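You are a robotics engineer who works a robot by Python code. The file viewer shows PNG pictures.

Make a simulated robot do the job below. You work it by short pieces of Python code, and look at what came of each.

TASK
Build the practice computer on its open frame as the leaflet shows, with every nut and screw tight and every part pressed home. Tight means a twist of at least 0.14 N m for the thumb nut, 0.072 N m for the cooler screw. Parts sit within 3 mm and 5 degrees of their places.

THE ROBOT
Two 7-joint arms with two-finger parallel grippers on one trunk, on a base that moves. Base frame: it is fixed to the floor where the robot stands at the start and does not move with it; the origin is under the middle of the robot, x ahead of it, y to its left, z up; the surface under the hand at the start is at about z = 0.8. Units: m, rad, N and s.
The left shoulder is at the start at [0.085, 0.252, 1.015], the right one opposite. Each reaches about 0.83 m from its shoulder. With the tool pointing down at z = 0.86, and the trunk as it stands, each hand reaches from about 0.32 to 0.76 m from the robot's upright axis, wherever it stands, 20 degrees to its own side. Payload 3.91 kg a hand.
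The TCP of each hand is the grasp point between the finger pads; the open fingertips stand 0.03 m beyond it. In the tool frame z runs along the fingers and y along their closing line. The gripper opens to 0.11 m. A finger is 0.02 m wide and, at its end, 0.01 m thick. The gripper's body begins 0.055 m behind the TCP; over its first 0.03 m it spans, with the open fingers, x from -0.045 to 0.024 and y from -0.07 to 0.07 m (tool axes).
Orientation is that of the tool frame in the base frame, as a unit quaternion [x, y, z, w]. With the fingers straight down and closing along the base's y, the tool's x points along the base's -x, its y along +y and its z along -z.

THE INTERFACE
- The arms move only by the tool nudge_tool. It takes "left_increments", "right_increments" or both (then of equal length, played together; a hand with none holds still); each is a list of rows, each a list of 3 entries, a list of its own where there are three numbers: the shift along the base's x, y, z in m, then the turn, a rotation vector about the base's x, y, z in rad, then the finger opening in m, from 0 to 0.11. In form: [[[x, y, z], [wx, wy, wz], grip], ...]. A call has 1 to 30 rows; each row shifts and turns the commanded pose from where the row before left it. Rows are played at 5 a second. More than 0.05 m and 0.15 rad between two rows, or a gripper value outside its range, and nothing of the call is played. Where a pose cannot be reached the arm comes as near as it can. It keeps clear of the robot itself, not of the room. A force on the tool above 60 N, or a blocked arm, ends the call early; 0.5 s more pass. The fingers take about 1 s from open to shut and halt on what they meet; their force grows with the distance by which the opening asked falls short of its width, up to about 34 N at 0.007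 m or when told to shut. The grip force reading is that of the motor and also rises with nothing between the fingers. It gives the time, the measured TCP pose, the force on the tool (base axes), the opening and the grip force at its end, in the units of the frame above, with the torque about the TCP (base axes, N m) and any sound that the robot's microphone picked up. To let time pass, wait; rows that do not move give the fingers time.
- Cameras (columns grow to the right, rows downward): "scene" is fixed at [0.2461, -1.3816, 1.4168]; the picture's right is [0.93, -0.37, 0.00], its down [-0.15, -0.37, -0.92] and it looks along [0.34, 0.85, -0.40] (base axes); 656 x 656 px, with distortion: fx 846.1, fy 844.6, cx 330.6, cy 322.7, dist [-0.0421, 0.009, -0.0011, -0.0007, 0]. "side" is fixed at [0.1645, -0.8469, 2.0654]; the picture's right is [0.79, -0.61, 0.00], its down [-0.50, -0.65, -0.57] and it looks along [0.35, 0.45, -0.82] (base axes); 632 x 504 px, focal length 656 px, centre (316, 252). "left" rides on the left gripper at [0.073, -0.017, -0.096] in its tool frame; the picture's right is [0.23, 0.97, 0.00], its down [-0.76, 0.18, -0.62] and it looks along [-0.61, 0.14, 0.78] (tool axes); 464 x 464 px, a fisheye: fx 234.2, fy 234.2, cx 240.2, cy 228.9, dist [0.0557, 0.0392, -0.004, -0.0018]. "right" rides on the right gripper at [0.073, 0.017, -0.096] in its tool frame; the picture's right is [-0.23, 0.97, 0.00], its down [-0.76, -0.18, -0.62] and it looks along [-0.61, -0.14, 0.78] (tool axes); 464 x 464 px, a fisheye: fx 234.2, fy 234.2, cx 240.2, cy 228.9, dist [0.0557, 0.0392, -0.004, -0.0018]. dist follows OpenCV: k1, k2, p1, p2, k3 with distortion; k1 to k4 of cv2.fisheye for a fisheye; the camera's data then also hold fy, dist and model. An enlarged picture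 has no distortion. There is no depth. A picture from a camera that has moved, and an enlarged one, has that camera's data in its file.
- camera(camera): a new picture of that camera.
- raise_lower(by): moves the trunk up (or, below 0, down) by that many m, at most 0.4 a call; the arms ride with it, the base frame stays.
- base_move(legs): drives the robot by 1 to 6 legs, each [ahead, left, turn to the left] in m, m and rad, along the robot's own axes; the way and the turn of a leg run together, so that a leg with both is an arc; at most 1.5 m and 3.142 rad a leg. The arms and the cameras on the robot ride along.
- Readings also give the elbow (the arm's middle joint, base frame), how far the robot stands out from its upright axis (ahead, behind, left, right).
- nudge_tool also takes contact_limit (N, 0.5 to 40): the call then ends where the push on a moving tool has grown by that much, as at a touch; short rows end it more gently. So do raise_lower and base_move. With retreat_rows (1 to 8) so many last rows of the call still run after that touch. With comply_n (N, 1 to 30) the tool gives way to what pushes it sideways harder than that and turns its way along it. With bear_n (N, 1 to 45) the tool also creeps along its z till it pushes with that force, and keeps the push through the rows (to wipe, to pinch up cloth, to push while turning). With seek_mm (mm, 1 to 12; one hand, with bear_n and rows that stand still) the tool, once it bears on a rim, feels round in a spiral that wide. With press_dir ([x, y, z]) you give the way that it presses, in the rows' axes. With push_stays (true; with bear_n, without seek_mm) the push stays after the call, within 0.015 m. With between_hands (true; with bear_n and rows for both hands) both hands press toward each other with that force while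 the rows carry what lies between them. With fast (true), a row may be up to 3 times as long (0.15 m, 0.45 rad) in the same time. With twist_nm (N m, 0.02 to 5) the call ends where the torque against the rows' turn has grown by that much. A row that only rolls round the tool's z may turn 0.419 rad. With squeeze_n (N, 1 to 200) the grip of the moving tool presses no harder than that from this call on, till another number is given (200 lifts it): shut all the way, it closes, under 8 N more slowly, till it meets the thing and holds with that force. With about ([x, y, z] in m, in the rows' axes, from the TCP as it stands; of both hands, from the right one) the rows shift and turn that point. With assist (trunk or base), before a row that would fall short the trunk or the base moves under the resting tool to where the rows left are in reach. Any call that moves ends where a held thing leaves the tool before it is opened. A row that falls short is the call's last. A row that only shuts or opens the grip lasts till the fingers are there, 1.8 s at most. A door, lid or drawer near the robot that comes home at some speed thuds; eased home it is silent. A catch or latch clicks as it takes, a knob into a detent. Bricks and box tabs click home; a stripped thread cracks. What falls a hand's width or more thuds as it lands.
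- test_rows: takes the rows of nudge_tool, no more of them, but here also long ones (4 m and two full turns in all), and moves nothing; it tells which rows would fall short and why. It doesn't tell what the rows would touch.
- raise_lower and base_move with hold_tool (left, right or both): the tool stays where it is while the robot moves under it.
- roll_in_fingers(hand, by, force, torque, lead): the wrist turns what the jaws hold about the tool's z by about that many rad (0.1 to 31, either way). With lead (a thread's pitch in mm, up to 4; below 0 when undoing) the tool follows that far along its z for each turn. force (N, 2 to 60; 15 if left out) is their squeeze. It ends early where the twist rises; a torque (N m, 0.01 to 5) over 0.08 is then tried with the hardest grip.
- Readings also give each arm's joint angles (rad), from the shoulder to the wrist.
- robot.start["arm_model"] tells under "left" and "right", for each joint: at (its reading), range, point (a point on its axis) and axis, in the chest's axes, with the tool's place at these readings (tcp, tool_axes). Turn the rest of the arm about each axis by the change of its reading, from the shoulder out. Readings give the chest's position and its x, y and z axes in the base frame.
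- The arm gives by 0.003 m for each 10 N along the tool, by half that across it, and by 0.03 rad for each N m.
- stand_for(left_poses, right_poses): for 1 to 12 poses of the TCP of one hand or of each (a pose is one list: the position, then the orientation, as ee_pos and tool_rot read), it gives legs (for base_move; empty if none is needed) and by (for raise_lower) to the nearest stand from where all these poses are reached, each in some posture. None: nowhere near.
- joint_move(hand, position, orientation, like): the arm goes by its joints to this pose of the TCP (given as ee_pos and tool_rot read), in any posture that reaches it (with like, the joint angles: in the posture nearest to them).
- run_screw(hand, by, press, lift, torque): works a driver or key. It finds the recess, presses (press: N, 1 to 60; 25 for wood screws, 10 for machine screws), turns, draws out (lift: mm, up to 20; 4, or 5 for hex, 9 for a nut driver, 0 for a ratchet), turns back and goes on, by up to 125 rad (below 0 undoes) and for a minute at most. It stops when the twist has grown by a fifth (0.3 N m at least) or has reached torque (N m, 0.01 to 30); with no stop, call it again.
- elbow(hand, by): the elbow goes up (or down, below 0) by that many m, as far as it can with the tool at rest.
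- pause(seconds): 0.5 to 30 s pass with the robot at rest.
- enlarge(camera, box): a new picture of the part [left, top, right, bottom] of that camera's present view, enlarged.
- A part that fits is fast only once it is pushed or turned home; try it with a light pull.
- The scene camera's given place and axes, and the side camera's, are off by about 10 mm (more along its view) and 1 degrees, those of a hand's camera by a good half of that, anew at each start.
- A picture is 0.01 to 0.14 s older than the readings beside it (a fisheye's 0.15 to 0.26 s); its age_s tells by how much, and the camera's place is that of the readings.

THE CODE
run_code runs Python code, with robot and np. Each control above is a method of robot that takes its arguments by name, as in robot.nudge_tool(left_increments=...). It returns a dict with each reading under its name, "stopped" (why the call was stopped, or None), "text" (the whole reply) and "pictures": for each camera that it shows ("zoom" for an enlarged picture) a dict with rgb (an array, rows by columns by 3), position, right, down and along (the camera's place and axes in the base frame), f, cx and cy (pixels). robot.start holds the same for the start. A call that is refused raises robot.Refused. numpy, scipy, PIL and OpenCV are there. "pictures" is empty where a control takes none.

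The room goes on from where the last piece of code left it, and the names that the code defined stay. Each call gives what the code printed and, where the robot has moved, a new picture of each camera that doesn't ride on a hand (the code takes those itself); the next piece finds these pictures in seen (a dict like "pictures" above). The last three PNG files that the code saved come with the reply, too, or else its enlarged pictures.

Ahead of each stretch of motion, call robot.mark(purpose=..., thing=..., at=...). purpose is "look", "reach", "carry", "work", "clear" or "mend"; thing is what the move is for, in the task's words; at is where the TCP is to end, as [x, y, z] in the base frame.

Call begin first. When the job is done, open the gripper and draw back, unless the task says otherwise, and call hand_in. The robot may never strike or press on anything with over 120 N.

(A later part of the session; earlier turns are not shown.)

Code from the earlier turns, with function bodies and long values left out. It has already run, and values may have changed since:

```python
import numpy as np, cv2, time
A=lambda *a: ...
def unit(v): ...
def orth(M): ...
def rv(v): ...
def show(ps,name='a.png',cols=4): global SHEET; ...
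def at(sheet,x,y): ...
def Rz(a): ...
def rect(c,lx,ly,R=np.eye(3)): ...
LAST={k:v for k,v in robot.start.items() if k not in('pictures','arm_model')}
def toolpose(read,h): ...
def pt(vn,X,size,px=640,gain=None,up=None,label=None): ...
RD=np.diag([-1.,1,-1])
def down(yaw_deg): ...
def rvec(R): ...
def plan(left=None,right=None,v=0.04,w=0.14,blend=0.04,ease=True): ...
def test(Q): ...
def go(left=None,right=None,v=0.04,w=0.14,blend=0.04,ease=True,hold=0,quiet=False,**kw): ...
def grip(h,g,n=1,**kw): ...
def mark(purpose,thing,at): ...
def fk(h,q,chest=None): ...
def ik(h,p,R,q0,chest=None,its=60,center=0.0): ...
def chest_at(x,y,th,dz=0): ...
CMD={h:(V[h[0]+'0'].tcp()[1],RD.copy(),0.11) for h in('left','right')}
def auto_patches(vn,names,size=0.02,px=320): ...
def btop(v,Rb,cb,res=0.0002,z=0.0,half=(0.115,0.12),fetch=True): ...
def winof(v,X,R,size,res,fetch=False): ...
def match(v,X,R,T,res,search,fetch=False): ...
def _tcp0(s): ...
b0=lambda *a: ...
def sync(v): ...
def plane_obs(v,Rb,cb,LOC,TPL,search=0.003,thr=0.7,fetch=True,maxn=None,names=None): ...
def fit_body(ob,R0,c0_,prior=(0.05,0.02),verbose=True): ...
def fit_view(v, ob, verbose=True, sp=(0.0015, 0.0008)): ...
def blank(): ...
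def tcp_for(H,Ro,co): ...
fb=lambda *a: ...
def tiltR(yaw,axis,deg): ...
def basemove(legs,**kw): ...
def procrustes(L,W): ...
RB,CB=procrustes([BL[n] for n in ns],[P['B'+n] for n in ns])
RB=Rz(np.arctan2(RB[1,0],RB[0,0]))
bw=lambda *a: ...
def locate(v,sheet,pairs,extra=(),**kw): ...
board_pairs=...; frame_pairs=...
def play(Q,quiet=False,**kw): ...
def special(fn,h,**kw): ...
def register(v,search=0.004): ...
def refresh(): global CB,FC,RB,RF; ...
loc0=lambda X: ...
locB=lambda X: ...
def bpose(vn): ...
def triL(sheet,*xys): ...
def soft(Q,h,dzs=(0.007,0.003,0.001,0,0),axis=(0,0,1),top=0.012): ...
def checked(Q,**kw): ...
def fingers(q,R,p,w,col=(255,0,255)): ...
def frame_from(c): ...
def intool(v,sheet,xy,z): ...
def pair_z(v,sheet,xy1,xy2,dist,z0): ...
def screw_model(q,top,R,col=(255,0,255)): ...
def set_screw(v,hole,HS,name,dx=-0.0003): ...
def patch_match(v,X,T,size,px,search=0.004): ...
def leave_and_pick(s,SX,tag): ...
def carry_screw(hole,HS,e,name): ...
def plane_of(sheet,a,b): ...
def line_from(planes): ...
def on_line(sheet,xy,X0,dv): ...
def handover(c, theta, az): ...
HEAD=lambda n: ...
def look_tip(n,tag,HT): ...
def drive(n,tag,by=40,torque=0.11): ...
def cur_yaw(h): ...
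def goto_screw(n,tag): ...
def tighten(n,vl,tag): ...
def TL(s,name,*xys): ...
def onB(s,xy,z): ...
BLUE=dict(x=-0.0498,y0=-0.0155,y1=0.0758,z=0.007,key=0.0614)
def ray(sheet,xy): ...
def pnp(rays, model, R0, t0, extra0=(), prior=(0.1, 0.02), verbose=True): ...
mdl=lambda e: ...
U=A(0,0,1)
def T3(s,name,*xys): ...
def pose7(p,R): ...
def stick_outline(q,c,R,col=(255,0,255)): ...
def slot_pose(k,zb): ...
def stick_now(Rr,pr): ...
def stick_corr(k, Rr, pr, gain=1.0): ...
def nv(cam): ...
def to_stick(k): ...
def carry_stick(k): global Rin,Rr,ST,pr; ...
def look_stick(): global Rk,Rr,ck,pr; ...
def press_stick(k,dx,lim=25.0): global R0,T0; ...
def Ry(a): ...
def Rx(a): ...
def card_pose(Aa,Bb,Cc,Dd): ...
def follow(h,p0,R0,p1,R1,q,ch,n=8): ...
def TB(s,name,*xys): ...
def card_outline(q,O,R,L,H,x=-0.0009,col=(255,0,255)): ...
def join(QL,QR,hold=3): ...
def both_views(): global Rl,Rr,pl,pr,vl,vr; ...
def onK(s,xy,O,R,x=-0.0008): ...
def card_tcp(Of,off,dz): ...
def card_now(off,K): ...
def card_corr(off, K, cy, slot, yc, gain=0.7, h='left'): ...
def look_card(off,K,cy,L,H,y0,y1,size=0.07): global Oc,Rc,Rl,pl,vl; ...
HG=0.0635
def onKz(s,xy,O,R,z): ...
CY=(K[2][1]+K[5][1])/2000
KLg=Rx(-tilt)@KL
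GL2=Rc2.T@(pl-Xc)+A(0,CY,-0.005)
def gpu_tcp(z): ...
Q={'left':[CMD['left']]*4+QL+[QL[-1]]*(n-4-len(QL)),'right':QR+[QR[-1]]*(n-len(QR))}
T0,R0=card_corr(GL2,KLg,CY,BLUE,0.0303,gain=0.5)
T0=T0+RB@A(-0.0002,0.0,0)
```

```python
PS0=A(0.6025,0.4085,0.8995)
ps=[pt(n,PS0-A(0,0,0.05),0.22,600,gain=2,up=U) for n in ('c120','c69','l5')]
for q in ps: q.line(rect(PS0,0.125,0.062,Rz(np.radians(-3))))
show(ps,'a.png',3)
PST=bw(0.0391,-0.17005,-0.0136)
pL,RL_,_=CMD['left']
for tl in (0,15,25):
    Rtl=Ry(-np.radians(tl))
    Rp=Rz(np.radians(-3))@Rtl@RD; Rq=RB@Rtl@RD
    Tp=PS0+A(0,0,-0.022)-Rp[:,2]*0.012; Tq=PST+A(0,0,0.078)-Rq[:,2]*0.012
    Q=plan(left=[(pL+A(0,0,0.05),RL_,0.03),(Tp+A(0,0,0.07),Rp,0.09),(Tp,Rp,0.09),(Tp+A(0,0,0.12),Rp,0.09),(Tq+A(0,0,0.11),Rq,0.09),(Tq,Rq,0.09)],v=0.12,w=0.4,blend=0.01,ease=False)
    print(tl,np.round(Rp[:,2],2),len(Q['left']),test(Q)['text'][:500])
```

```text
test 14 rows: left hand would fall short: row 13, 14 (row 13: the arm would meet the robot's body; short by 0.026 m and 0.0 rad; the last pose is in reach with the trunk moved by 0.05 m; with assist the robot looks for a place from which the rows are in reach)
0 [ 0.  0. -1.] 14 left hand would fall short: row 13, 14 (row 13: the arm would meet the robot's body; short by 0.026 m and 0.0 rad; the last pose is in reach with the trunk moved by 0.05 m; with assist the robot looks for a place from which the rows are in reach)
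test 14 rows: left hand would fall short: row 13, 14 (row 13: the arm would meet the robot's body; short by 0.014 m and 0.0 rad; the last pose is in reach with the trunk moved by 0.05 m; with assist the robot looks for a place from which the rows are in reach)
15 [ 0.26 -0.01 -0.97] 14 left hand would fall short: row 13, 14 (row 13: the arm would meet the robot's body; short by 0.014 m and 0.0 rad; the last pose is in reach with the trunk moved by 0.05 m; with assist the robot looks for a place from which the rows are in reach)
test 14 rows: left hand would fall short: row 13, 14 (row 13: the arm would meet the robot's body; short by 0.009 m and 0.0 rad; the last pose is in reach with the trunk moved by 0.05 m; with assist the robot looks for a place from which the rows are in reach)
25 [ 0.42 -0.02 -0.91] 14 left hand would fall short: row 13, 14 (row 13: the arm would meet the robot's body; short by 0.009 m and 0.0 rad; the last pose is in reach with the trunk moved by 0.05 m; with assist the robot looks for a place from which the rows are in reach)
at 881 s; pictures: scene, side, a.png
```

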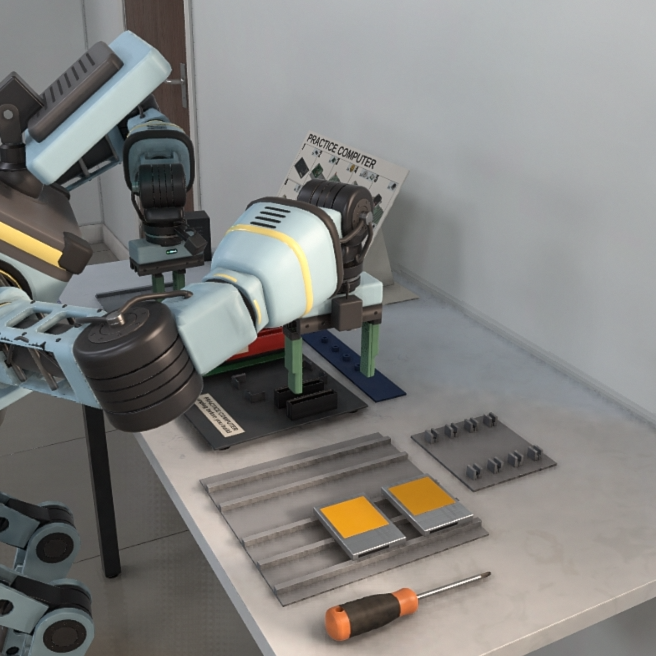

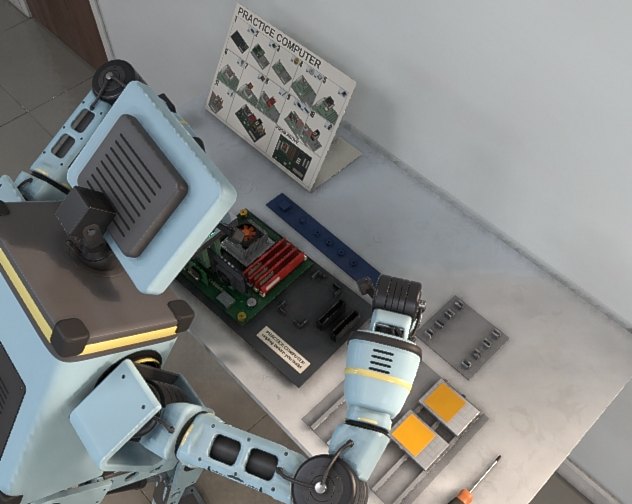

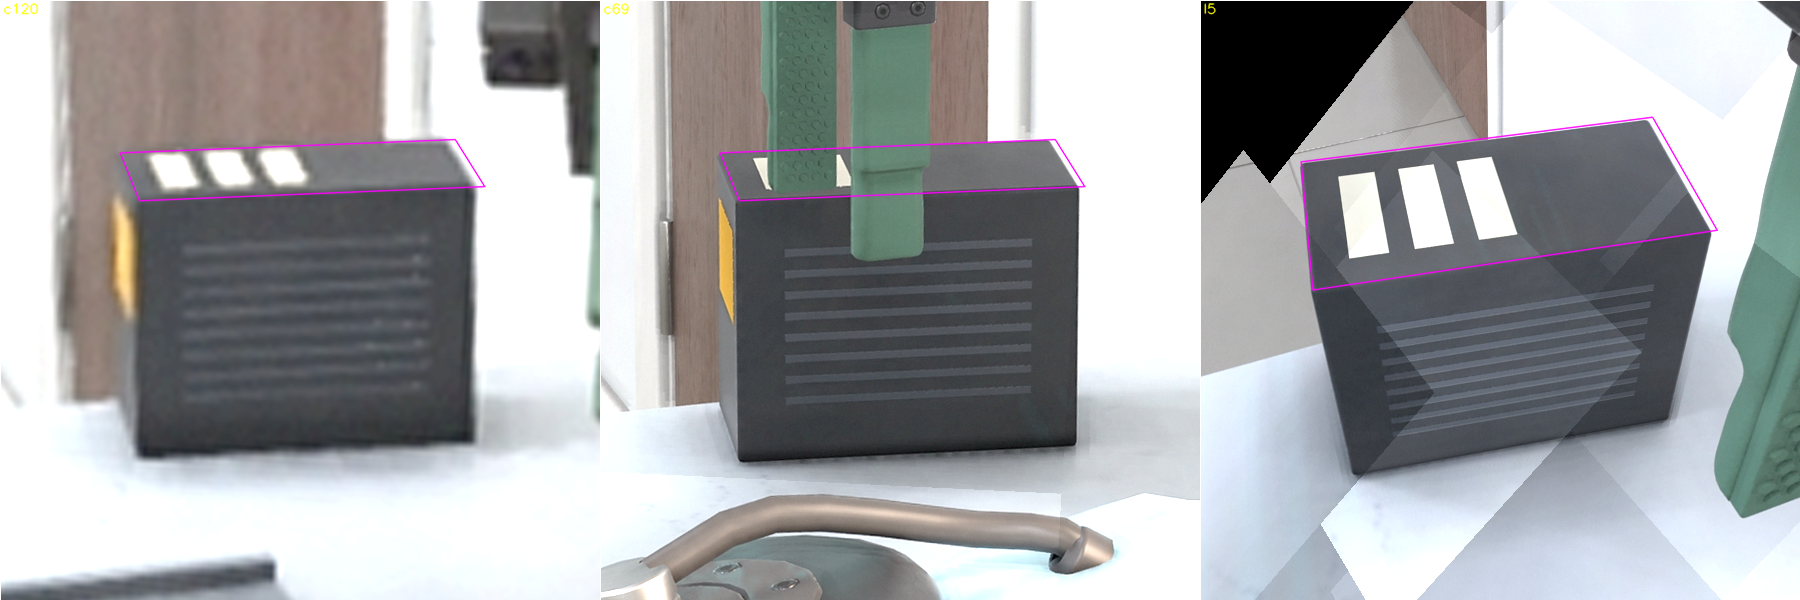

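```python
vr=nv('right'); vc=nv('scene')
try: fit_view(vr,frame_pairs(vr))
except Exception as e: print(e)
SC=A(0.64,-0.625,0.815)
ps=[pt(vr.name,SC,0.22,900,up=A(0,1,0)),pt(vc.name,SC,0.22,900),pt('r69',SC,0.22,900,up=A(0,1,0)),pt('r116',SC,0.22,900,up=A(0,1,0))]
show(ps[:2],'a.png',2); show(ps[2:],'b.png',2)
```

```text
r133 n 3 median mm 0.02 out 0 delta [ 0.1 -0.2 -0.1  0.2  0.2 -0.1] tcp [ 0.6013 -0.5003  0.9694] err vs cmd [ 1.31 -0.26 -0.65] [-0.9 -0.8 -0.4]
at 881 s; pictures: a.png, b.png
```

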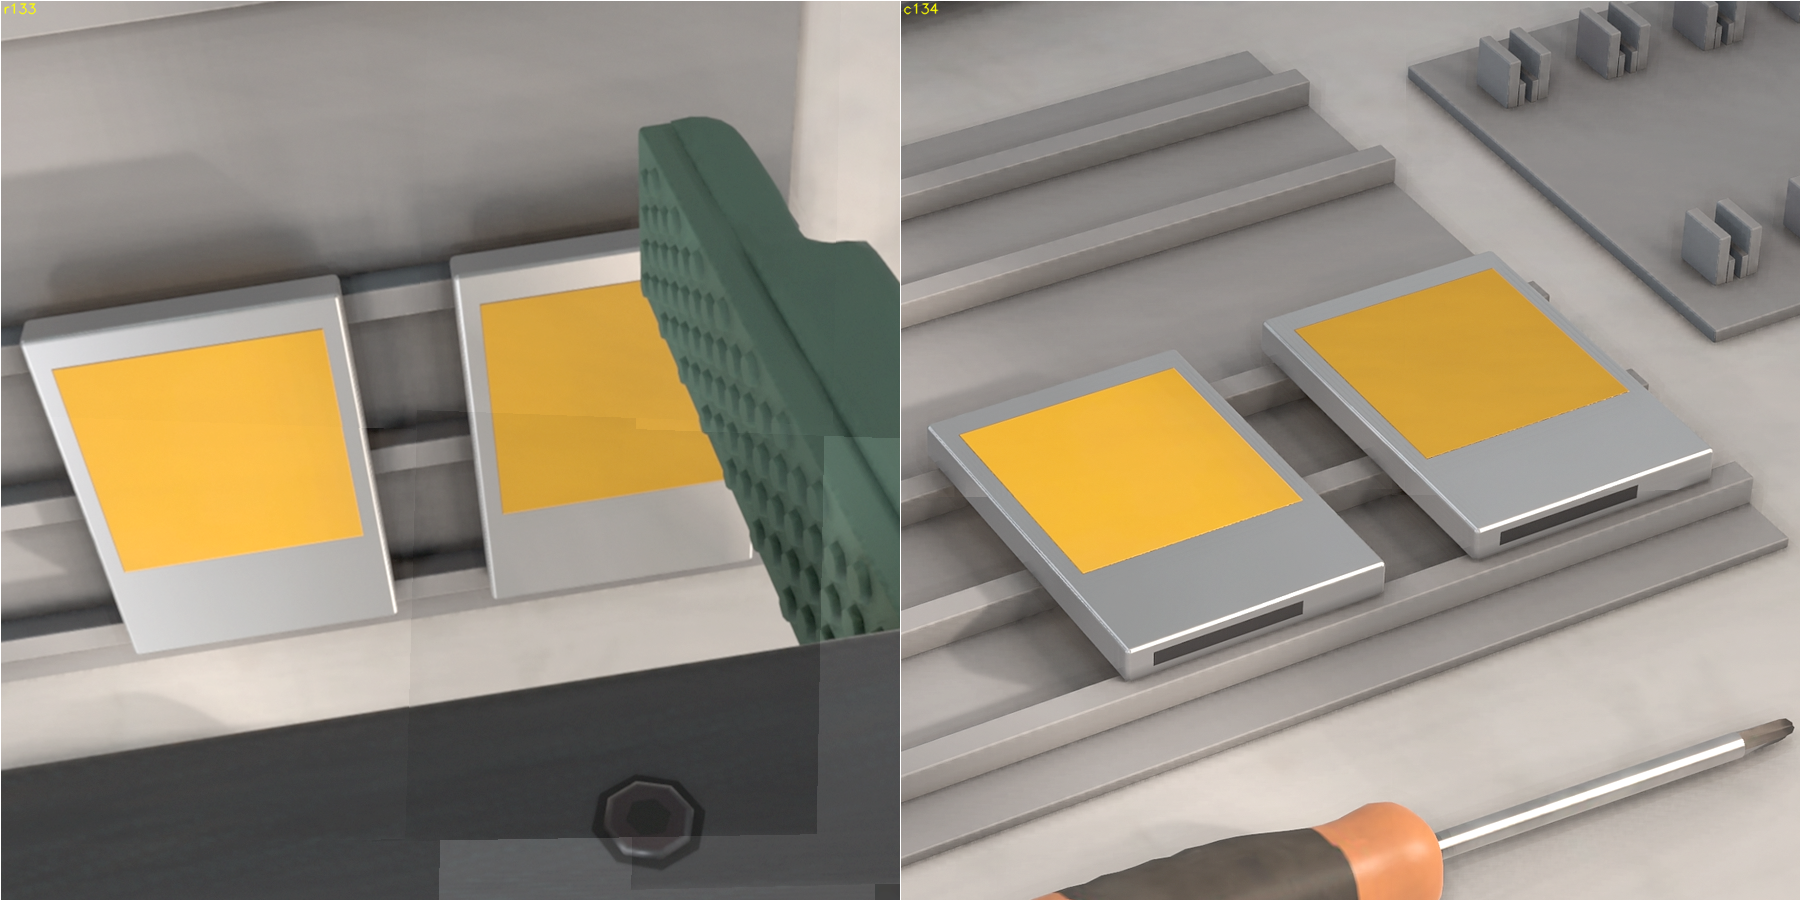

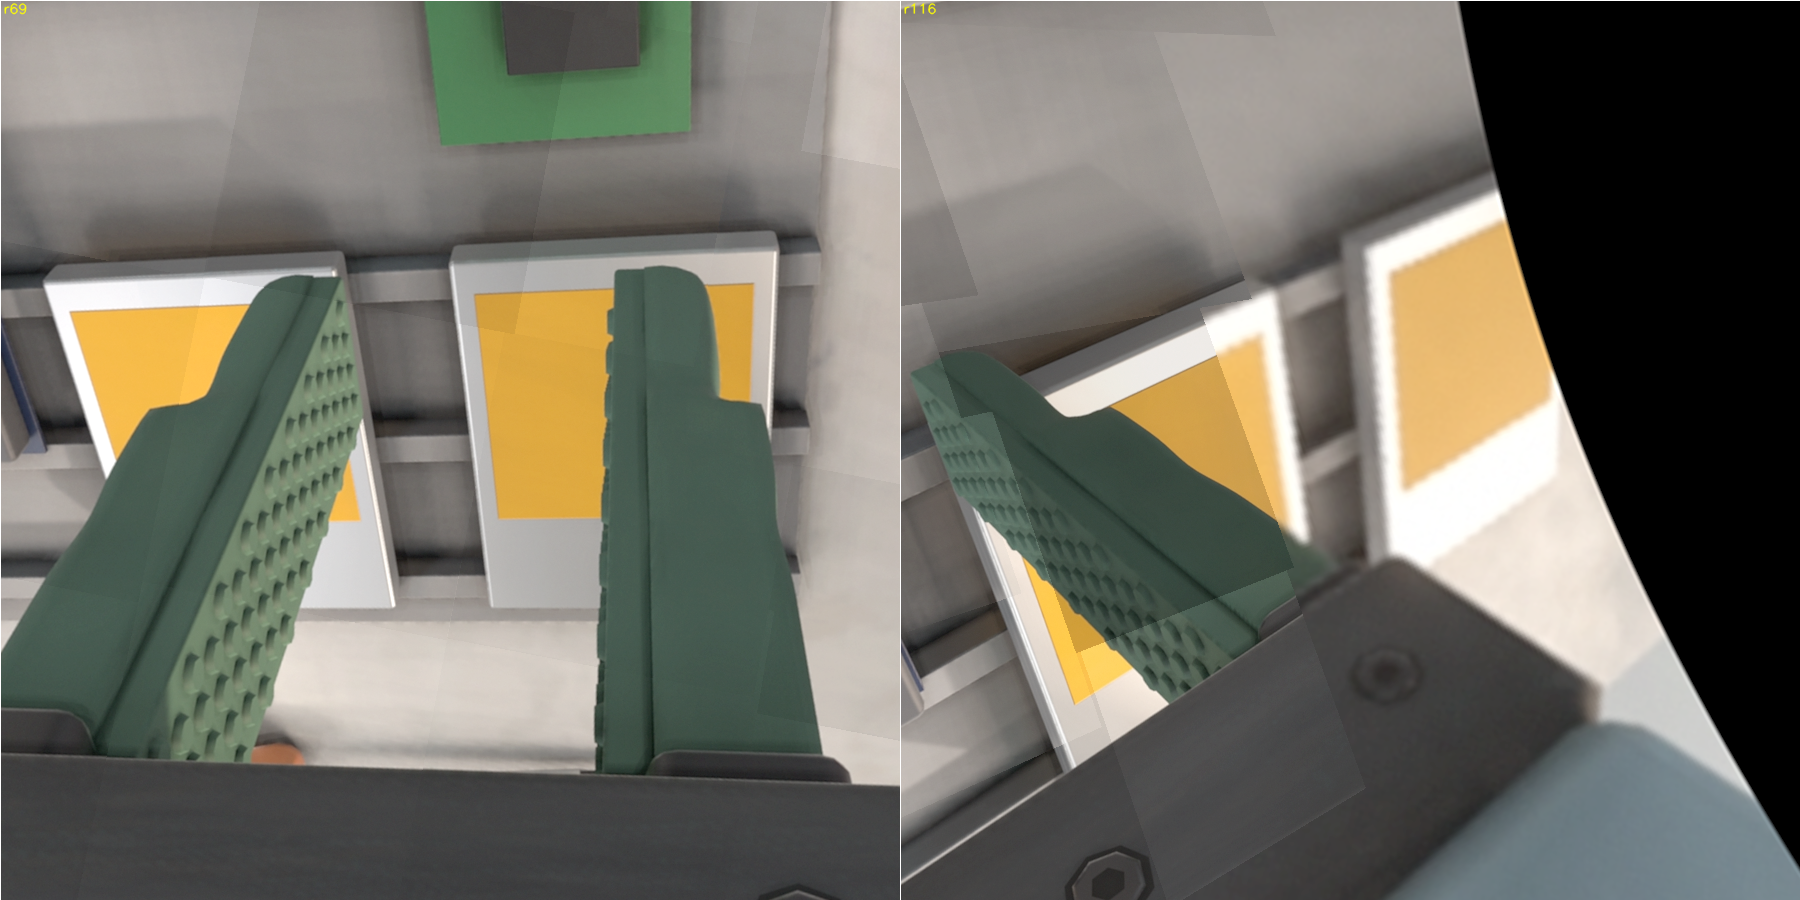

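```python
LA=[T3('a','sA%d'%i,a,b) for i,(a,b) in enumerate(zip([(52,369),(324,328),(363,535),(125,572)],[(960,435),(1175,368),(1303,500),(1084,573)]))]
LB=[T3('a','sB0',(480,304),(1295,330)),T3('a','sB3',(504,514),(1427,459))]
def onZ(s,xy,z):
    q,u,w=at(s,*xy); return q.onz(u,w,z)
zl=np.mean([x[2] for x in LA+LB]); print(zl)
LB=[LB[0],onZ('a',(1494,268),zl),onZ('a',(1628,391),zl),LB[1]]
def ssd_pose(Lb):
    Lb=np.array(Lb); ex=unit(((Lb[1]-Lb[0])+(Lb[2]-Lb[3]))*A(1,1,0)); ey=unit(((Lb[0]-Lb[3])+(Lb[1]-Lb[2]))*A(1,1,0))
    y1,y2=np.arctan2(ex[1],ex[0]),np.arctan2(-ey[0],ey[1]); print(np.degrees([y1,y2]))
    return Lb.mean(0),Rz((y1+y2)/2)@Rx(-np.pi/2)
cA,RA=ssd_pose(LA); cB,RBs=ssd_pose(LB)
for x in LA: print(np.round(RA.T@(x-cA)*1000,1))
for xy in [(21,343),(338,292),(397,612),(137,654),(928,427),(1175,350),(1385,563),(1128,652)]: print('corner',np.round(RA.T@(onZ('a',xy,zl)-cA)*1000,1))
for xy in [(0,348),(0,375),(380,450),(380,472),(345,294),(350,322)]: print('rail',np.round(RA.T@(onZ('a',xy,0.810)-cA)*1000,1))
print(cA,cB)
```

```text
sA0 (array([ 0.5516, -0.5905,  0.8204]), [0.0, 0.0])
sA1 (array([ 0.6113, -0.5842,  0.8204]), [0.1, 0.2])
sA2 (array([ 0.6175, -0.6456,  0.8205]), [0.1, 0.1])
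sA3 (array([ 0.5582, -0.6519,  0.8206]), [0.0, 0.0])
sB0 (array([ 0.6459, -0.5804,  0.8205]), [0.1, 0.1])
sB3 (array([ 0.6526, -0.642 ,  0.8205]), [0.4, 0.3])
0.8204785924470307
[6.0661 5.9161]
[6.2055 5.8475]
[-30.    0.   30.9]
[30.1  0.1 30.9]
[ 29.8  -0.  -30.8]
[-29.8  -0.1 -30.9]
corner [-34.4  -0.   38.6]
corner [34.7 -0.  39.4]
corner [ 34.7  -0.  -59.4]
corner [-34.2  -0.  -59.9]
corner [-35.3  -0.   37.3]
corner [33.7 -0.  37.6]
corner [ 33.9  -0.  -60.8]
corner [-35.   -0.  -61.1]
rail [-42.7  10.5  31.8]
rail [-45.   10.5  24.7]
rail [ 37.3  10.5 -13.3]
rail [ 36.3  10.5 -20.2]
rail [35.6 10.5 32.4]
rail [35.6 10.5 24.8]
[ 0.5846 -0.618   0.8205] [ 0.6789 -0.6079  0.8205]
at 881 s; pictures: none, as the robot has not moved
```

```python
def ssd_grasp(adeg):
    a=np.radians(adeg); s_,c_=np.sin(a),np.cos(a)
    K=np.stack([A(0,c_,s_),A(1,0,0),A(0,s_,-c_)],1); return A(0,0.003,0.068)-0.0305*K[:,2],K
OA=cA-RA@A(0,-0.005,0.061); OB=cB-RBs@A(0,-0.005,0.061)
BAY=[bw(0.0391,-0.2331,-0.0136),bw(0.0391,-0.2727,-0.0136)]
qR=A(LAST['right_joint angles']); qL=A(LAST['left_joint angles'])
for st in [(0.117,-0.107,0),(0.117,-0.17,0),(0.117,-0.22,0),(0.14,-0.18,0),(0.09,-0.2,0)]:
    ch=chest_at(*st)
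    for adeg in (45,55):
        off,K=ssd_grasp(adeg); out=[]
        p0,R0_=CMD['right'][:2]
        for O,R_,B in [(OA,RA,BAY[0]),(OB,RBs,BAY[1])]:
            q,m,el=follow('right',p0,R0_,O+R_@off,R_@K,qR,ch); out.append('pick %.2f %s'%(m,np.round(q,1)))
            q2,m2,el2=follow('right',O+R_@off+A(0,0,0.03),R_@K,B+RB@off+A(0,0,0.05),RB@K,q,ch); out.append('place %.2f %s'%(m2,np.round(q2,1)))
        print(st,adeg,' | '.join(out))
    Rq=RB@RD; q,e,m,el=ik('left',PST+A(0,0,0.09),Rq,A(2.3,0.1,-1.4,1.4,-1.4,1.7,-1.4),ch); print('   psu place',np.round(q,2),round(m,2))
```

```text
(0.117, -0.107, 0) 45 pick 0.13 [ 2.4  1.2 -2.   2.1  1.  -1.9  2.3] | place 0.13 [ 2.3  1.1 -1.5  1.7  2.4 -1.3  2. ] | pick 0.19 [ 2.4  1.  -2.   1.7  1.  -1.8  2.2] | place 0.23 [ 2.3  1.1 -1.5  1.6  2.4 -1.4  2. ]
(0.117, -0.107, 0) 55 pick 0.19 [ 2.4  1.3 -1.9  2.   1.1 -1.8  2.2] | place 0.20 [ 2.3  1.1 -1.6  1.7  2.5 -1.3  1.9] | pick 0.19 [ 2.4  1.  -2.   1.7  1.1 -1.7  2.1] | place 0.29 [ 2.2  1.1 -1.5  1.6  2.5 -1.4  1.8]
   psu place [ 2.3  -0.24 -1.48  1.09 -1.49  1.68 -1.63] 0.16
(0.117, -0.17, 0) 45 pick 0.07 [ 2.4  1.  -2.   2.1  1.1 -1.9  2.5] | place 0.10 [ 2.3  0.9 -1.5  1.8  2.3 -1.2  2.2] | pick 0.19 [ 2.4  0.8 -2.   1.7  1.1 -1.8  2.3] | place 0.19 [ 2.3  1.  -1.5  1.7  2.3 -1.3  2.1]
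(0.117, -0.17, 0) 55 pick 0.17 [ 2.5  1.1 -2.   2.1  1.2 -1.8  2.4] | place 0.19 [ 2.2  1.  -1.5  1.8  2.4 -1.2  2. ] | pick 0.23 [ 2.4  0.9 -2.   1.7  1.2 -1.7  2.2] | place 0.26 [ 2.2  1.  -1.5  1.7  2.5 -1.2  2. ]
   psu place [ 2.29 -0.04 -1.47  1.35 -1.49  1.69 -1.58] 0.32
(0.117, -0.22, 0) 45 pick 0.06 [ 2.5  0.9 -2.1  2.1  1.2 -1.9  2.6] | place 0.10 [ 2.2  0.8 -1.4  1.8  2.2 -1.2  2.3] | pick 0.17 [ 2.4  0.7 -2.1  1.7  1.2 -1.8  2.4] | place 0.18 [ 2.2  0.9 -1.4  1.7  2.3 -1.2  2.2]
(0.117, -0.22, 0) 55 pick 0.15 [ 2.5  1.  -2.   2.1  1.3 -1.9  2.5] | place 0.19 [ 2.2  0.9 -1.4  1.8  2.4 -1.1  2.1] | pick 0.24 [ 2.4  0.8 -2.   1.7  1.3 -1.8  2.4] | place 0.26 [ 2.2  0.9 -1.4  1.7  2.4 -1.2  2.1]
   psu place [ 2.28  0.12 -1.46  1.51 -1.48  1.7  -1.57] 0.31
(0.14, -0.18, 0) 45 pick 0.04 [ 2.4  1.1 -2.   2.2  1.1 -2.   2.5] | place 0.07 [ 2.3  1.  -1.5  1.9  2.3 -1.2  2.2] | pick 0.15 [ 2.4  0.9 -2.   1.8  1.1 -1.9  2.4] | place 0.16 [ 2.3  1.  -1.5  1.8  2.3 -1.3  2.2]
(0.14, -0.18, 0) 55 pick 0.14 [ 2.5  1.2 -2.   2.2  1.2 -1.9  2.4] | place 0.17 [ 2.2  1.  -1.5  1.9  2.4 -1.1  2.1] | pick 0.22 [ 2.4  0.9 -2.   1.8  1.2 -1.8  2.3] | place 0.24 [ 2.2  1.1 -1.5  1.8  2.5 -1.2  2. ]
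   psu place [ 2.29  0.01 -1.46  1.48 -1.47  1.69 -1.5 ] 0.32
(0.09, -0.2, 0) 45 pick 0.10 [ 2.5  0.9 -2.1  2.   1.2 -1.9  2.5] | place 0.13 [ 2.2  0.8 -1.4  1.7  2.2 -1.2  2.2] | pick 0.22 [ 2.4  0.7 -2.1  1.6  1.2 -1.8  2.3] | place 0.22 [ 2.2  0.9 -1.4  1.6  2.3 -1.3  2.1]
(0.09, -0.2, 0) 55 pick 0.19 [ 2.5  1.  -2.   2.   1.2 -1.8  2.4] | place 0.22 [ 2.2  0.9 -1.4  1.6  2.4 -1.2  2.1] | pick 0.25 [ 2.4  0.8 -2.   1.6  1.3 -1.7  2.3] | place 0.28 [ 2.2  0.9 -1.4  1.6  2.4 -1.2  2. ]
   psu place [ 2.28  0.03 -1.47  1.34 -1.5   1.7  -1.66] 0.31
at 881 s; pictures: none, as the robot has not moved
```

```python
pL,RL_,_=CMD['left']
PS0=A(0.6015,0.4085,0.8995); Rp=down(-3)
hov=PS0+A(0,0,0.0305+0.012)
mark('clear','GPU',pL+A(0,0,0.05))
grip('left',0.029)
mark('reach','power supply',PS0+A(0,0,-0.0095))
Q=plan(left=[(pL+A(0,0,0.028),RL_,0.029),(pL+A(0.005,0.01,0.065),RL_,0.033),(hov+A(-0.01,-0.06,0.04),Rp,0.09),(hov+A(0,0,0.012),Rp,0.09)],v=0.045,blend=0.022)
Q=soft(Q,'left')
r=checked(Q)
vl=nv('left'); Rl,pl=vl.tcp(); print(pl-CMD['left'][0],rvec(Rl@Rp.T)); vc=nv('scene'); vd=nv('side')
ps=[pt(vl.name,PS0,0.17,900,gain=1.5),pt(vc.name,PS0-A(0,0,0.04),0.17,900,gain=1.5)]
for q in ps: q.line(rect(PS0,0.124,0.062,Rz(np.radians(-3))))
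show(ps,'a.png',2)
```

```text
t=881.9 stopped=None
 left p=[ 0.4838 -0.0683  0.9032] dcmd(mm)=[ 1.9  0.1 -0.1] drot(mrad)=[-1.  4.  4.] F=[0.4, -0.4, 0.5] M=[0.0, 0.01, 0.01] w=0.0292 gf=0.0 q=[ 2.57  0.37 -1.68  2.14 -1.24  1.4   0.31]
 | left_mean force: [0.04, 0.36, 0.39] | right_mean force: [0.12, -0.16, 0.07] | left joints allow a turn about the tool's z of: [3.316, -2.793]
test 22 rows: every row is in reach
t=886.4 stopped=None
 left p=[0.6034 0.408  0.9423] dcmd(mm)=[ 1.9 -0.5  0.3] drot(mrad)=[ 4. -0.  2.] F=[-0.5, -0.1, -0.2] M=[-0.05, -0.01, 0.04] w=0.0894 gf=0.0 q=[ 2.33  1.32 -1.42  1.59 -1.53  1.88 -2.91]
 | left joints allow a turn about the tool's z of: [0.0, -5.76]
[ 0.0016 -0.      0.0003] [ 0.0032 -0.0004  0.0036]
at 886 s; pictures: scene, side, a.png
```

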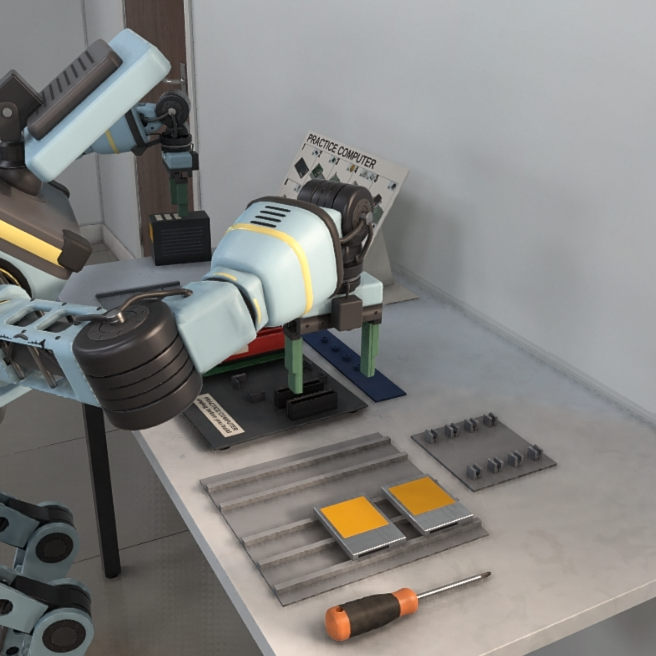

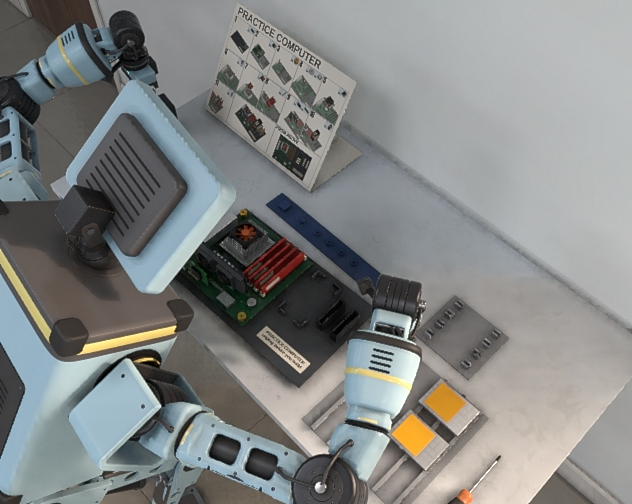

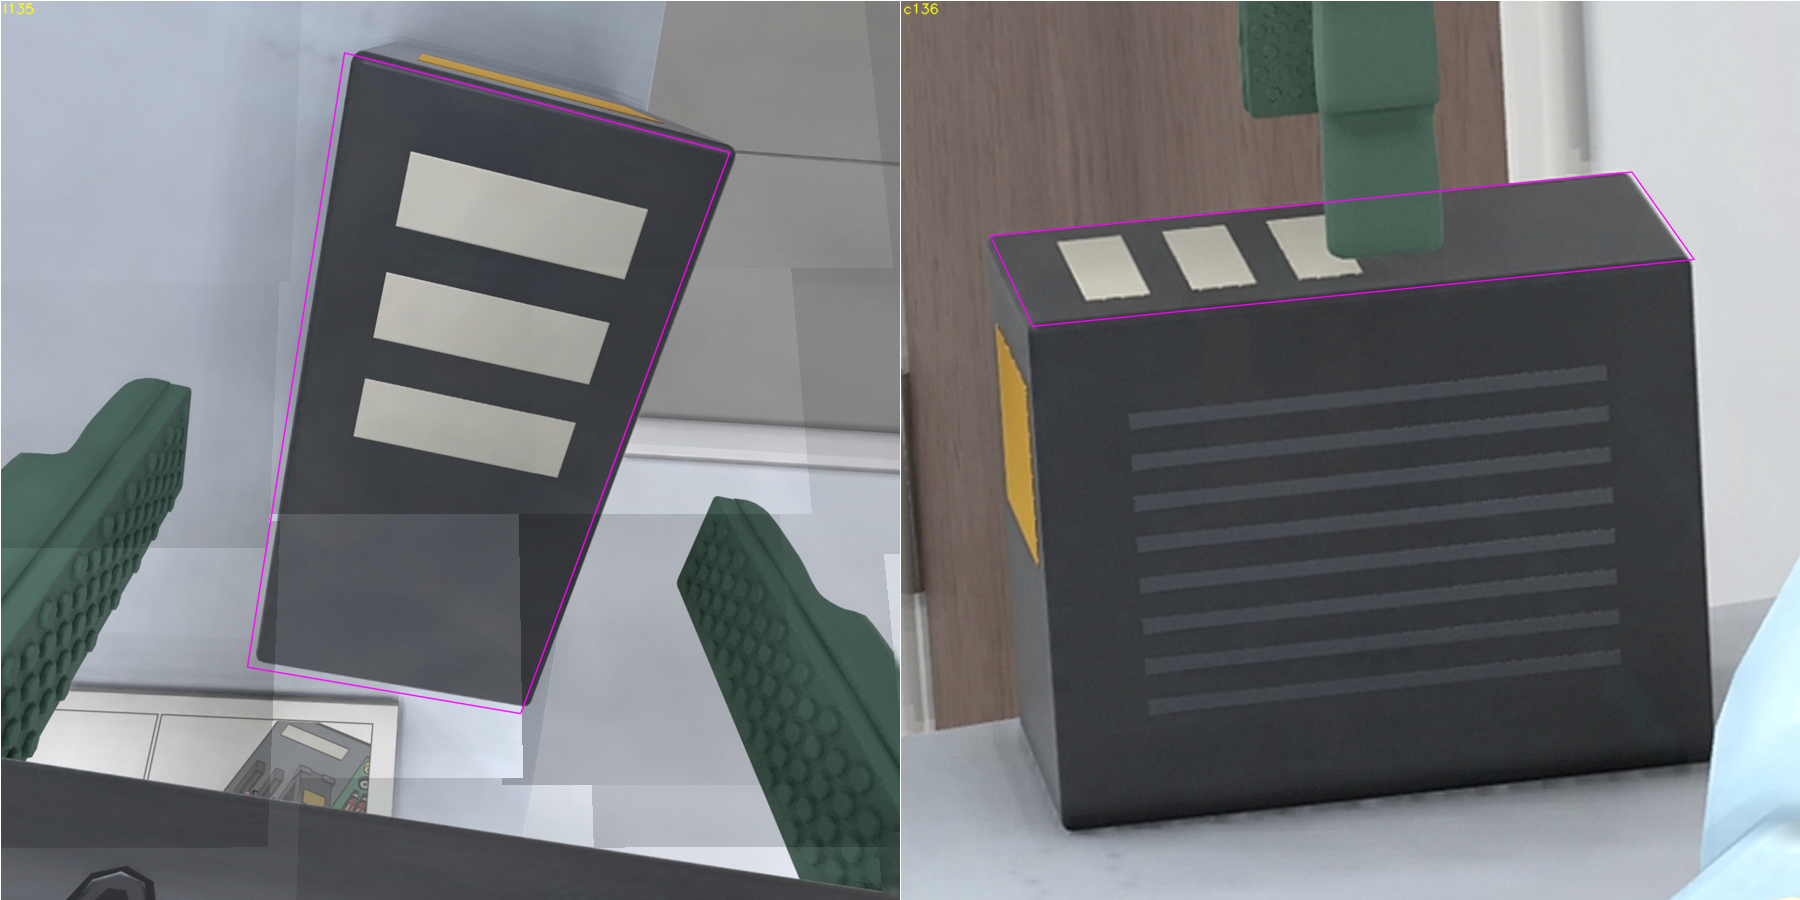

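```python
Cc=np.array([onZ('a',xy,0.8995) for xy in [(353,53),(736,150),(527,708),(255,660)]])
LBL=np.array([onZ('a',xy,0.8997) for xy in [(411,152),(648,209),(625,279),(396,226),(386,272),(610,323),(590,384),(373,337),(365,378),(576,423),(558,477),(354,436)]])
ex=unit((Cc[2]+Cc[3]-Cc[0]-Cc[1])); yp=np.arctan2(ex[1],ex[0]); PSc=Cc.mean(0); RP=Rz(yp)
print(PSc,np.degrees(yp)); print(np.round((Cc-PSc)@RP*1000,1)); LBLl=(LBL-PSc)@RP; print(np.round(LBLl*1000,1))
T=PSc+A(0,0,-0.0095)-A(0.001,0,0); Rp=RP@RD
mark('reach','power supply',T)
Q=soft(plan(left=[(T+A(0,0,0.012),Rp,0.08)],v=0.025),'left',dzs=(0.006,0.002,0,0))
r=checked(Q)
r=grip('left',0.0,squeeze_n=200)
vl=nv('left'); Rl,pl=vl.tcp(); print(pl-PSc,rvec(Rl@Rp.T))
q=pt(vl.name,PSc+RP@A(-0.035,0,0),0.12,900,gain=1.5); q.line(rect(PSc,0.123,0.062,RP)); q.dots(list(LBL)); show([q],'a.png',1)
```

```text
[0.6003 0.4098 0.8995] -2.9292761505607188
[[-61.  -30.8   0. ]
 [-61.3  30.8   0. ]
 [ 61.4  30.8   0. ]
 [ 60.9 -30.8   0. ]]
[[-49.2 -19.4   0.2]
 [-49.4  20.2   0.2]
 [-37.5  20.3   0.2]
 [-37.4 -19.4   0.2]
 [-29.5 -19.5   0.2]
 [-29.5  20.3   0.2]
 [-17.7  20.4   0.2]
 [-17.6 -19.5   0.2]
 [ -9.7 -19.5   0.2]
 [ -9.6  20.3   0.2]
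 [  2.2  20.3   0.2]
 [  2.3 -19.4   0.2]]
test 6 rows: every row is in reach
t=887.7 stopped=None
 left p=[0.6017 0.411  0.8902] dcmd(mm)=[2.4 1.2 0.2] drot(mrad)=[ 4. -0.  1.] F=[-0.3, -0.6, -0.3] M=[0.04, -0.02, 0.01] w=0.0798 gf=0.1 q=[ 2.23  1.36 -1.44  1.64 -1.55  1.75 -2.91]
 | left joints allow a turn about the tool's z of: [0.0, -5.76]
t=888.8 stopped=None
 left p=[0.6017 0.4109 0.8904] dcmd(mm)=[2.4 1.1 0.4] drot(mrad)=[ 4. -0.  1.] F=[-0.4, -0.1, 0.5] M=[0.03, -0.03, -0.02] w=0.0631 gf=34.1 q=[ 2.23  1.36 -1.44  1.64 -1.55  1.75 -2.91]
 | left_mean force: [0.12, 0.13, 0.09] | right_mean force: [0.06, 0.13, 0.08] | left joints allow a turn about the tool's z of: [0.0, -5.76]
[ 0.001   0.0006 -0.0095] [ 0.0031 -0.0002  0.0019]
at 889 s; pictures: scene, side, a.png
```

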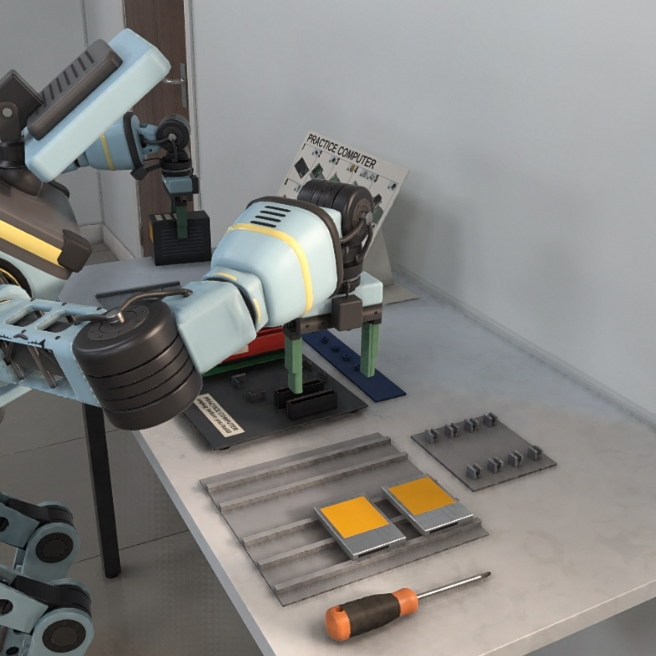

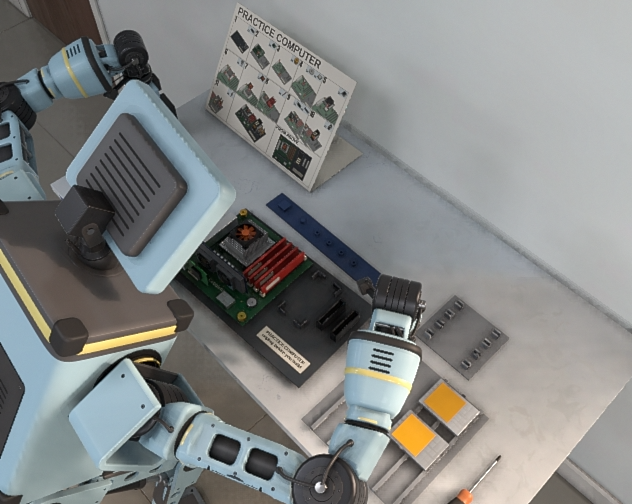

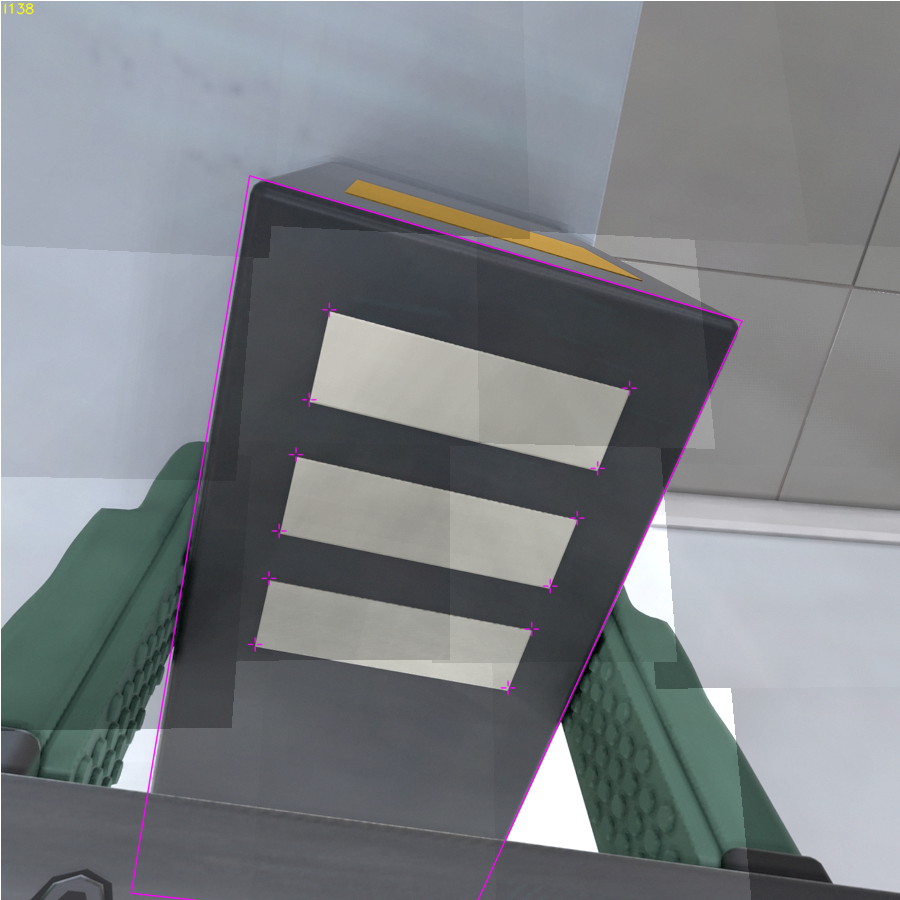

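```python
PT=Rl.T@(PSc+A(0.0003,0.0004,0)-pl); PT[1]=0; print(PT)
Rq=RB@RD
def psu_tcp(z): return bw(0.0391,-0.17005,z+0.0998)-Rq@PT
p,R,_=CMD['left']
over=psu_tcp(0.095)+A(0,0.08,0); print(over)
mark('carry','power supply',psu_tcp(-0.0136))
Q=plan(left=[(p+A(0,0,0.02),R,0.0),(p+A(0,-0.03,0.085),R,0.0),(A(0.603,0.2,over[2]),Rz(0.08)@R,0.0),(over,Rq,0.0)],v=0.035,blend=0.04)
for p_,R_,g in Q['left']: print(np.round(p_,3),end=' ')
r=checked(Q)
assert not r['stopped'] and r['left_width']>0.06
r=basemove([[0.0,-0.08,0.0]])
for h in ('left','right'):
    R,p=toolpose(LAST,h); p2,R2=fk(h,LAST[h+'_joint angles'])[:2]; CMD[h]=((p+p2)/2,orth(R+R2),CMD[h][2])
vl=nv('left'); fit_view(vl,board_pairs(vl)+frame_pairs(vl)); Rl,pl=vl.tcp()
def psu_now():
    Rk=Rl@RD.T; ck=pl+Rl@PT; print('psu bottom local',np.round((ck-Rk[:,2]*0.0998-CB)@RB*1000,2),'rot',np.round(rvec(RB.T@Rk)*1000,1)); return Rk,ck
Rk,ck=psu_now()
q=pt(vl.name,ck+Rk@A(-0.035,0,0),0.12,900,gain=1.5); q.dots([ck+Rk@(x-A(0.0003,0.0004,0)) for x in LBLl]); show([q],'a.png',1)
```

```text
[ 0.0007  0.     -0.0095]
[ 0.6134 -0.1727  1.0112]
[0.599 0.409 0.904] [0.599 0.4   0.93 ] [0.599 0.383 0.96 ] [0.6   0.354 0.979] [0.601 0.32  0.987] [0.601 0.286 0.994] [0.602 0.252 1.001] [0.603 0.218 1.007] [0.604 0.183 1.011] [0.604 0.148 1.011] [0.605 0.113 1.011] [0.606 0.078 1.011] [0.607 0.043 1.011] [0.608 0.009 1.011] [ 0.609 -0.026  1.011] [ 0.61  -0.061  1.011] [ 0.611 -0.096  1.011] [ 0.612 -0.131  1.011] [ 0.613 -0.159  1.011] [ 0.613 -0.173  1.011] test 20 rows: every row is in reach
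t=893.3 stopped=None
 left p=[ 0.6141 -0.173   1.0115] dcmd(mm)=[ 0.7 -0.3  0.3] drot(mrad)=[ 2.  0. -1.] F=[0.1, 0.3, -8.3] M=[0.03, 0.0, 0.01] w=0.0631 gf=33.9 q=[ 2.54 -0.02 -1.48  1.25 -1.24  1.76 -1.66]
 | left joints allow a turn about the tool's z of: [1.396, -4.189]
[ 0.1179 -0.1879  0.002 ] [0.1873, -0.1849, 1.0266] [0.545, 0.318, 0.308, 0.617]
t=895.0 stopped=None
 left p=[ 0.615  -0.2515  1.0109] dcmd(mm)=[ 0.1 -0.6 -0.3] drot(mrad)=[ 4.  0. -3.] F=[0.5, -0.6, -8.9] M=[0.0, 0.0, -0.04] w=0.0631 gf=34.0 q=[ 2.54 -0.02 -1.48  1.25 -1.24  1.76 -1.66]
 right p=[ 0.6023 -0.5799  0.9698] dcmd(mm)=[ 0.1 -1.7 -0.2] drot(mrad)=[-1. -1. -2.] F=[-0.5, 0.0, -1.0] M=[0.03, -0.04, 0.0] w=0.0905 gf=0.0 q=[ 2.64  1.17 -1.71  1.79  1.81 -1.81  2.1 ]
l139 n 20 median mm 0.05 out 0 delta [ 2.7 -0.6  1.6  0.   0.7 -0.4] tcp [ 0.6154 -0.2513  1.0107] err vs cmd [ 0.05  0.29 -0.43] [ 2.3 -0.5  1.2]
psu bottom local [  41.35 -168.49   94.58] rot [ 5.4 -0.9  0.8]
at 895 s; pictures: scene, side, a.png
```

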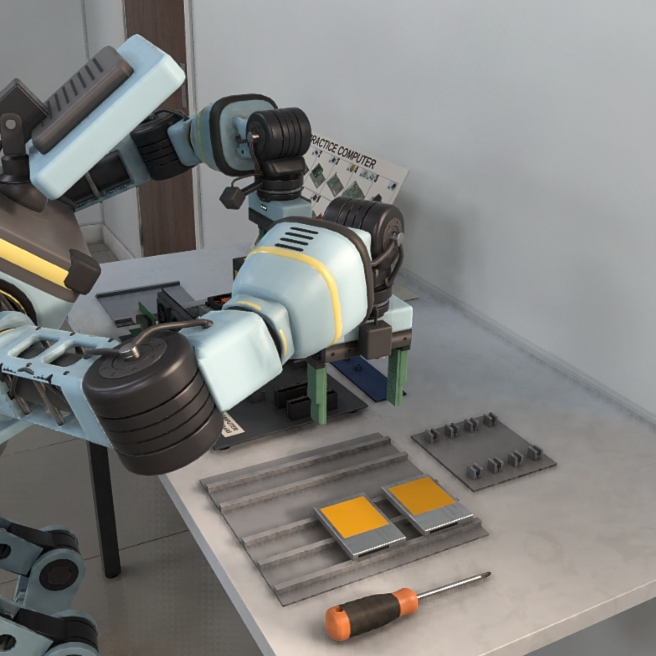

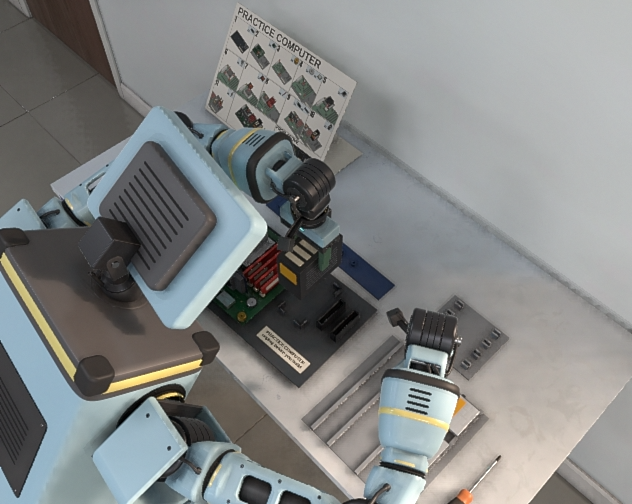

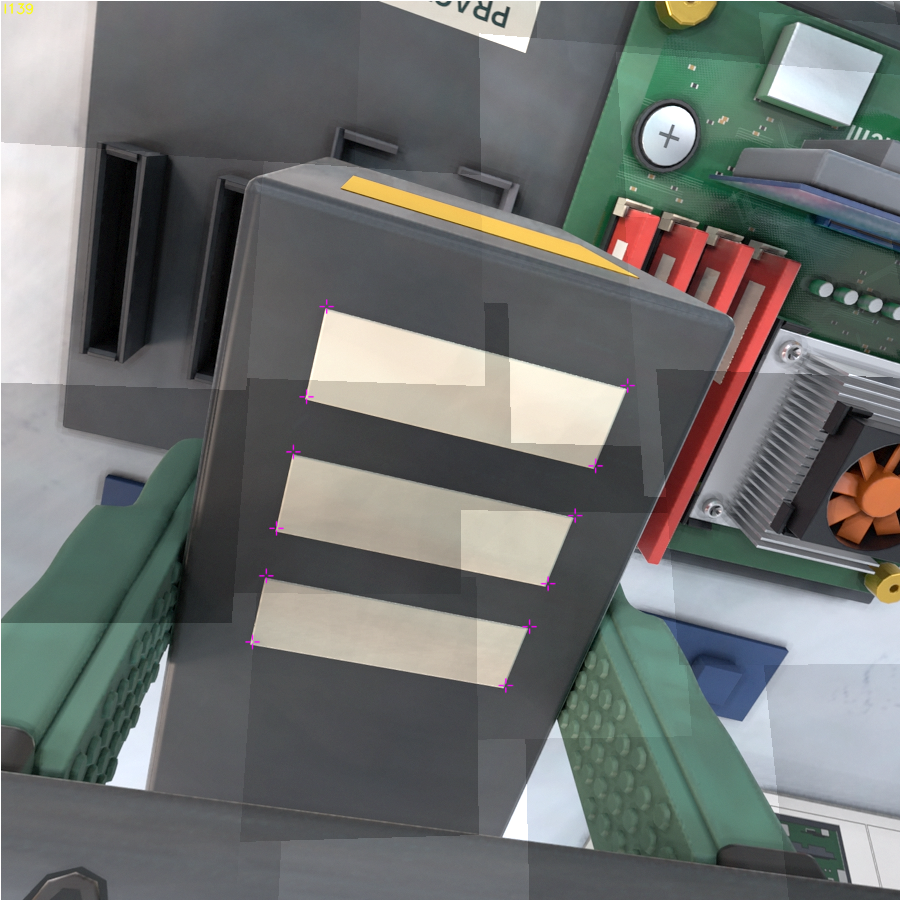

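```python
def psu_corr(gain=0.6):
    Rk=Rl@RD.T; ck=pl+Rl@PT; bot=ck-Rk[:,2]*0.0998; p,R,g=CMD['left']
    dR=rv(rvec(RB@Rk.T)*gain); return p+(bw(0.0391,-0.17005,0)+dR@(pl-bot)-pl),dR@R
T0,R0=psu_corr(0.7)
mark('carry','power supply',T0+A(0,0,-0.0136))
Q=soft(plan(left=[(T0+A(0,0,0.006+0.012),R0,0.0)],v=0.025),'left',dzs=(0.007,0.003,0.001,0,0,0))
r=checked(Q)
vl=nv('left'); fit_view(vl,board_pairs(vl)+frame_pairs(vl)); Rl,pl=vl.tcp(); Rk,ck=psu_now(); vd=nv('side'); vc=nv('scene')
bot=ck-Rk[:,2]*0.0998
ps=[pt(vl.name,bot+Rk@A(-0.062,0,0),0.1,800,gain=2),pt(vd.name,bot,0.17,800,gain=2)]
for q in ps: q.line(rect(bot,0.125,0.0635,Rk))
show(ps,'a.png',2)
```

```text
test 11 rows: every row is in reach
t=897.2 stopped=None
 left p=[ 0.6114 -0.2538  0.9212] dcmd(mm)=[-1.9 -0.6 -1.4] drot(mrad)=[ 5. -0.  0.] F=[-0.6, -0.5, -10.1] M=[-0.01, -0.03, -0.02] w=0.0631 gf=33.8 q=[ 2.41  0.01 -1.56  1.4  -1.35  1.62 -1.59]
 | left_mean force: [0.01, 0.02, -9.5] | right_mean force: [0.1, -0.2, 0.05] | left joints allow a turn about the tool's z of: [1.396, -4.887]
l140 n 15 median mm 0.08 out 0 delta [ 1.7 -0.3 -0.   0.3 -0.5  0.3] tcp [ 0.6123 -0.2538  0.9216] err vs cmd [-1.02 -0.67 -1.  ] [7.5 0.  1.2]
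psu bottom local [  37.92 -170.35    5.43] rot [ 6.8 -0.6  0.2]
at 897 s; pictures: scene, side, a.png
```

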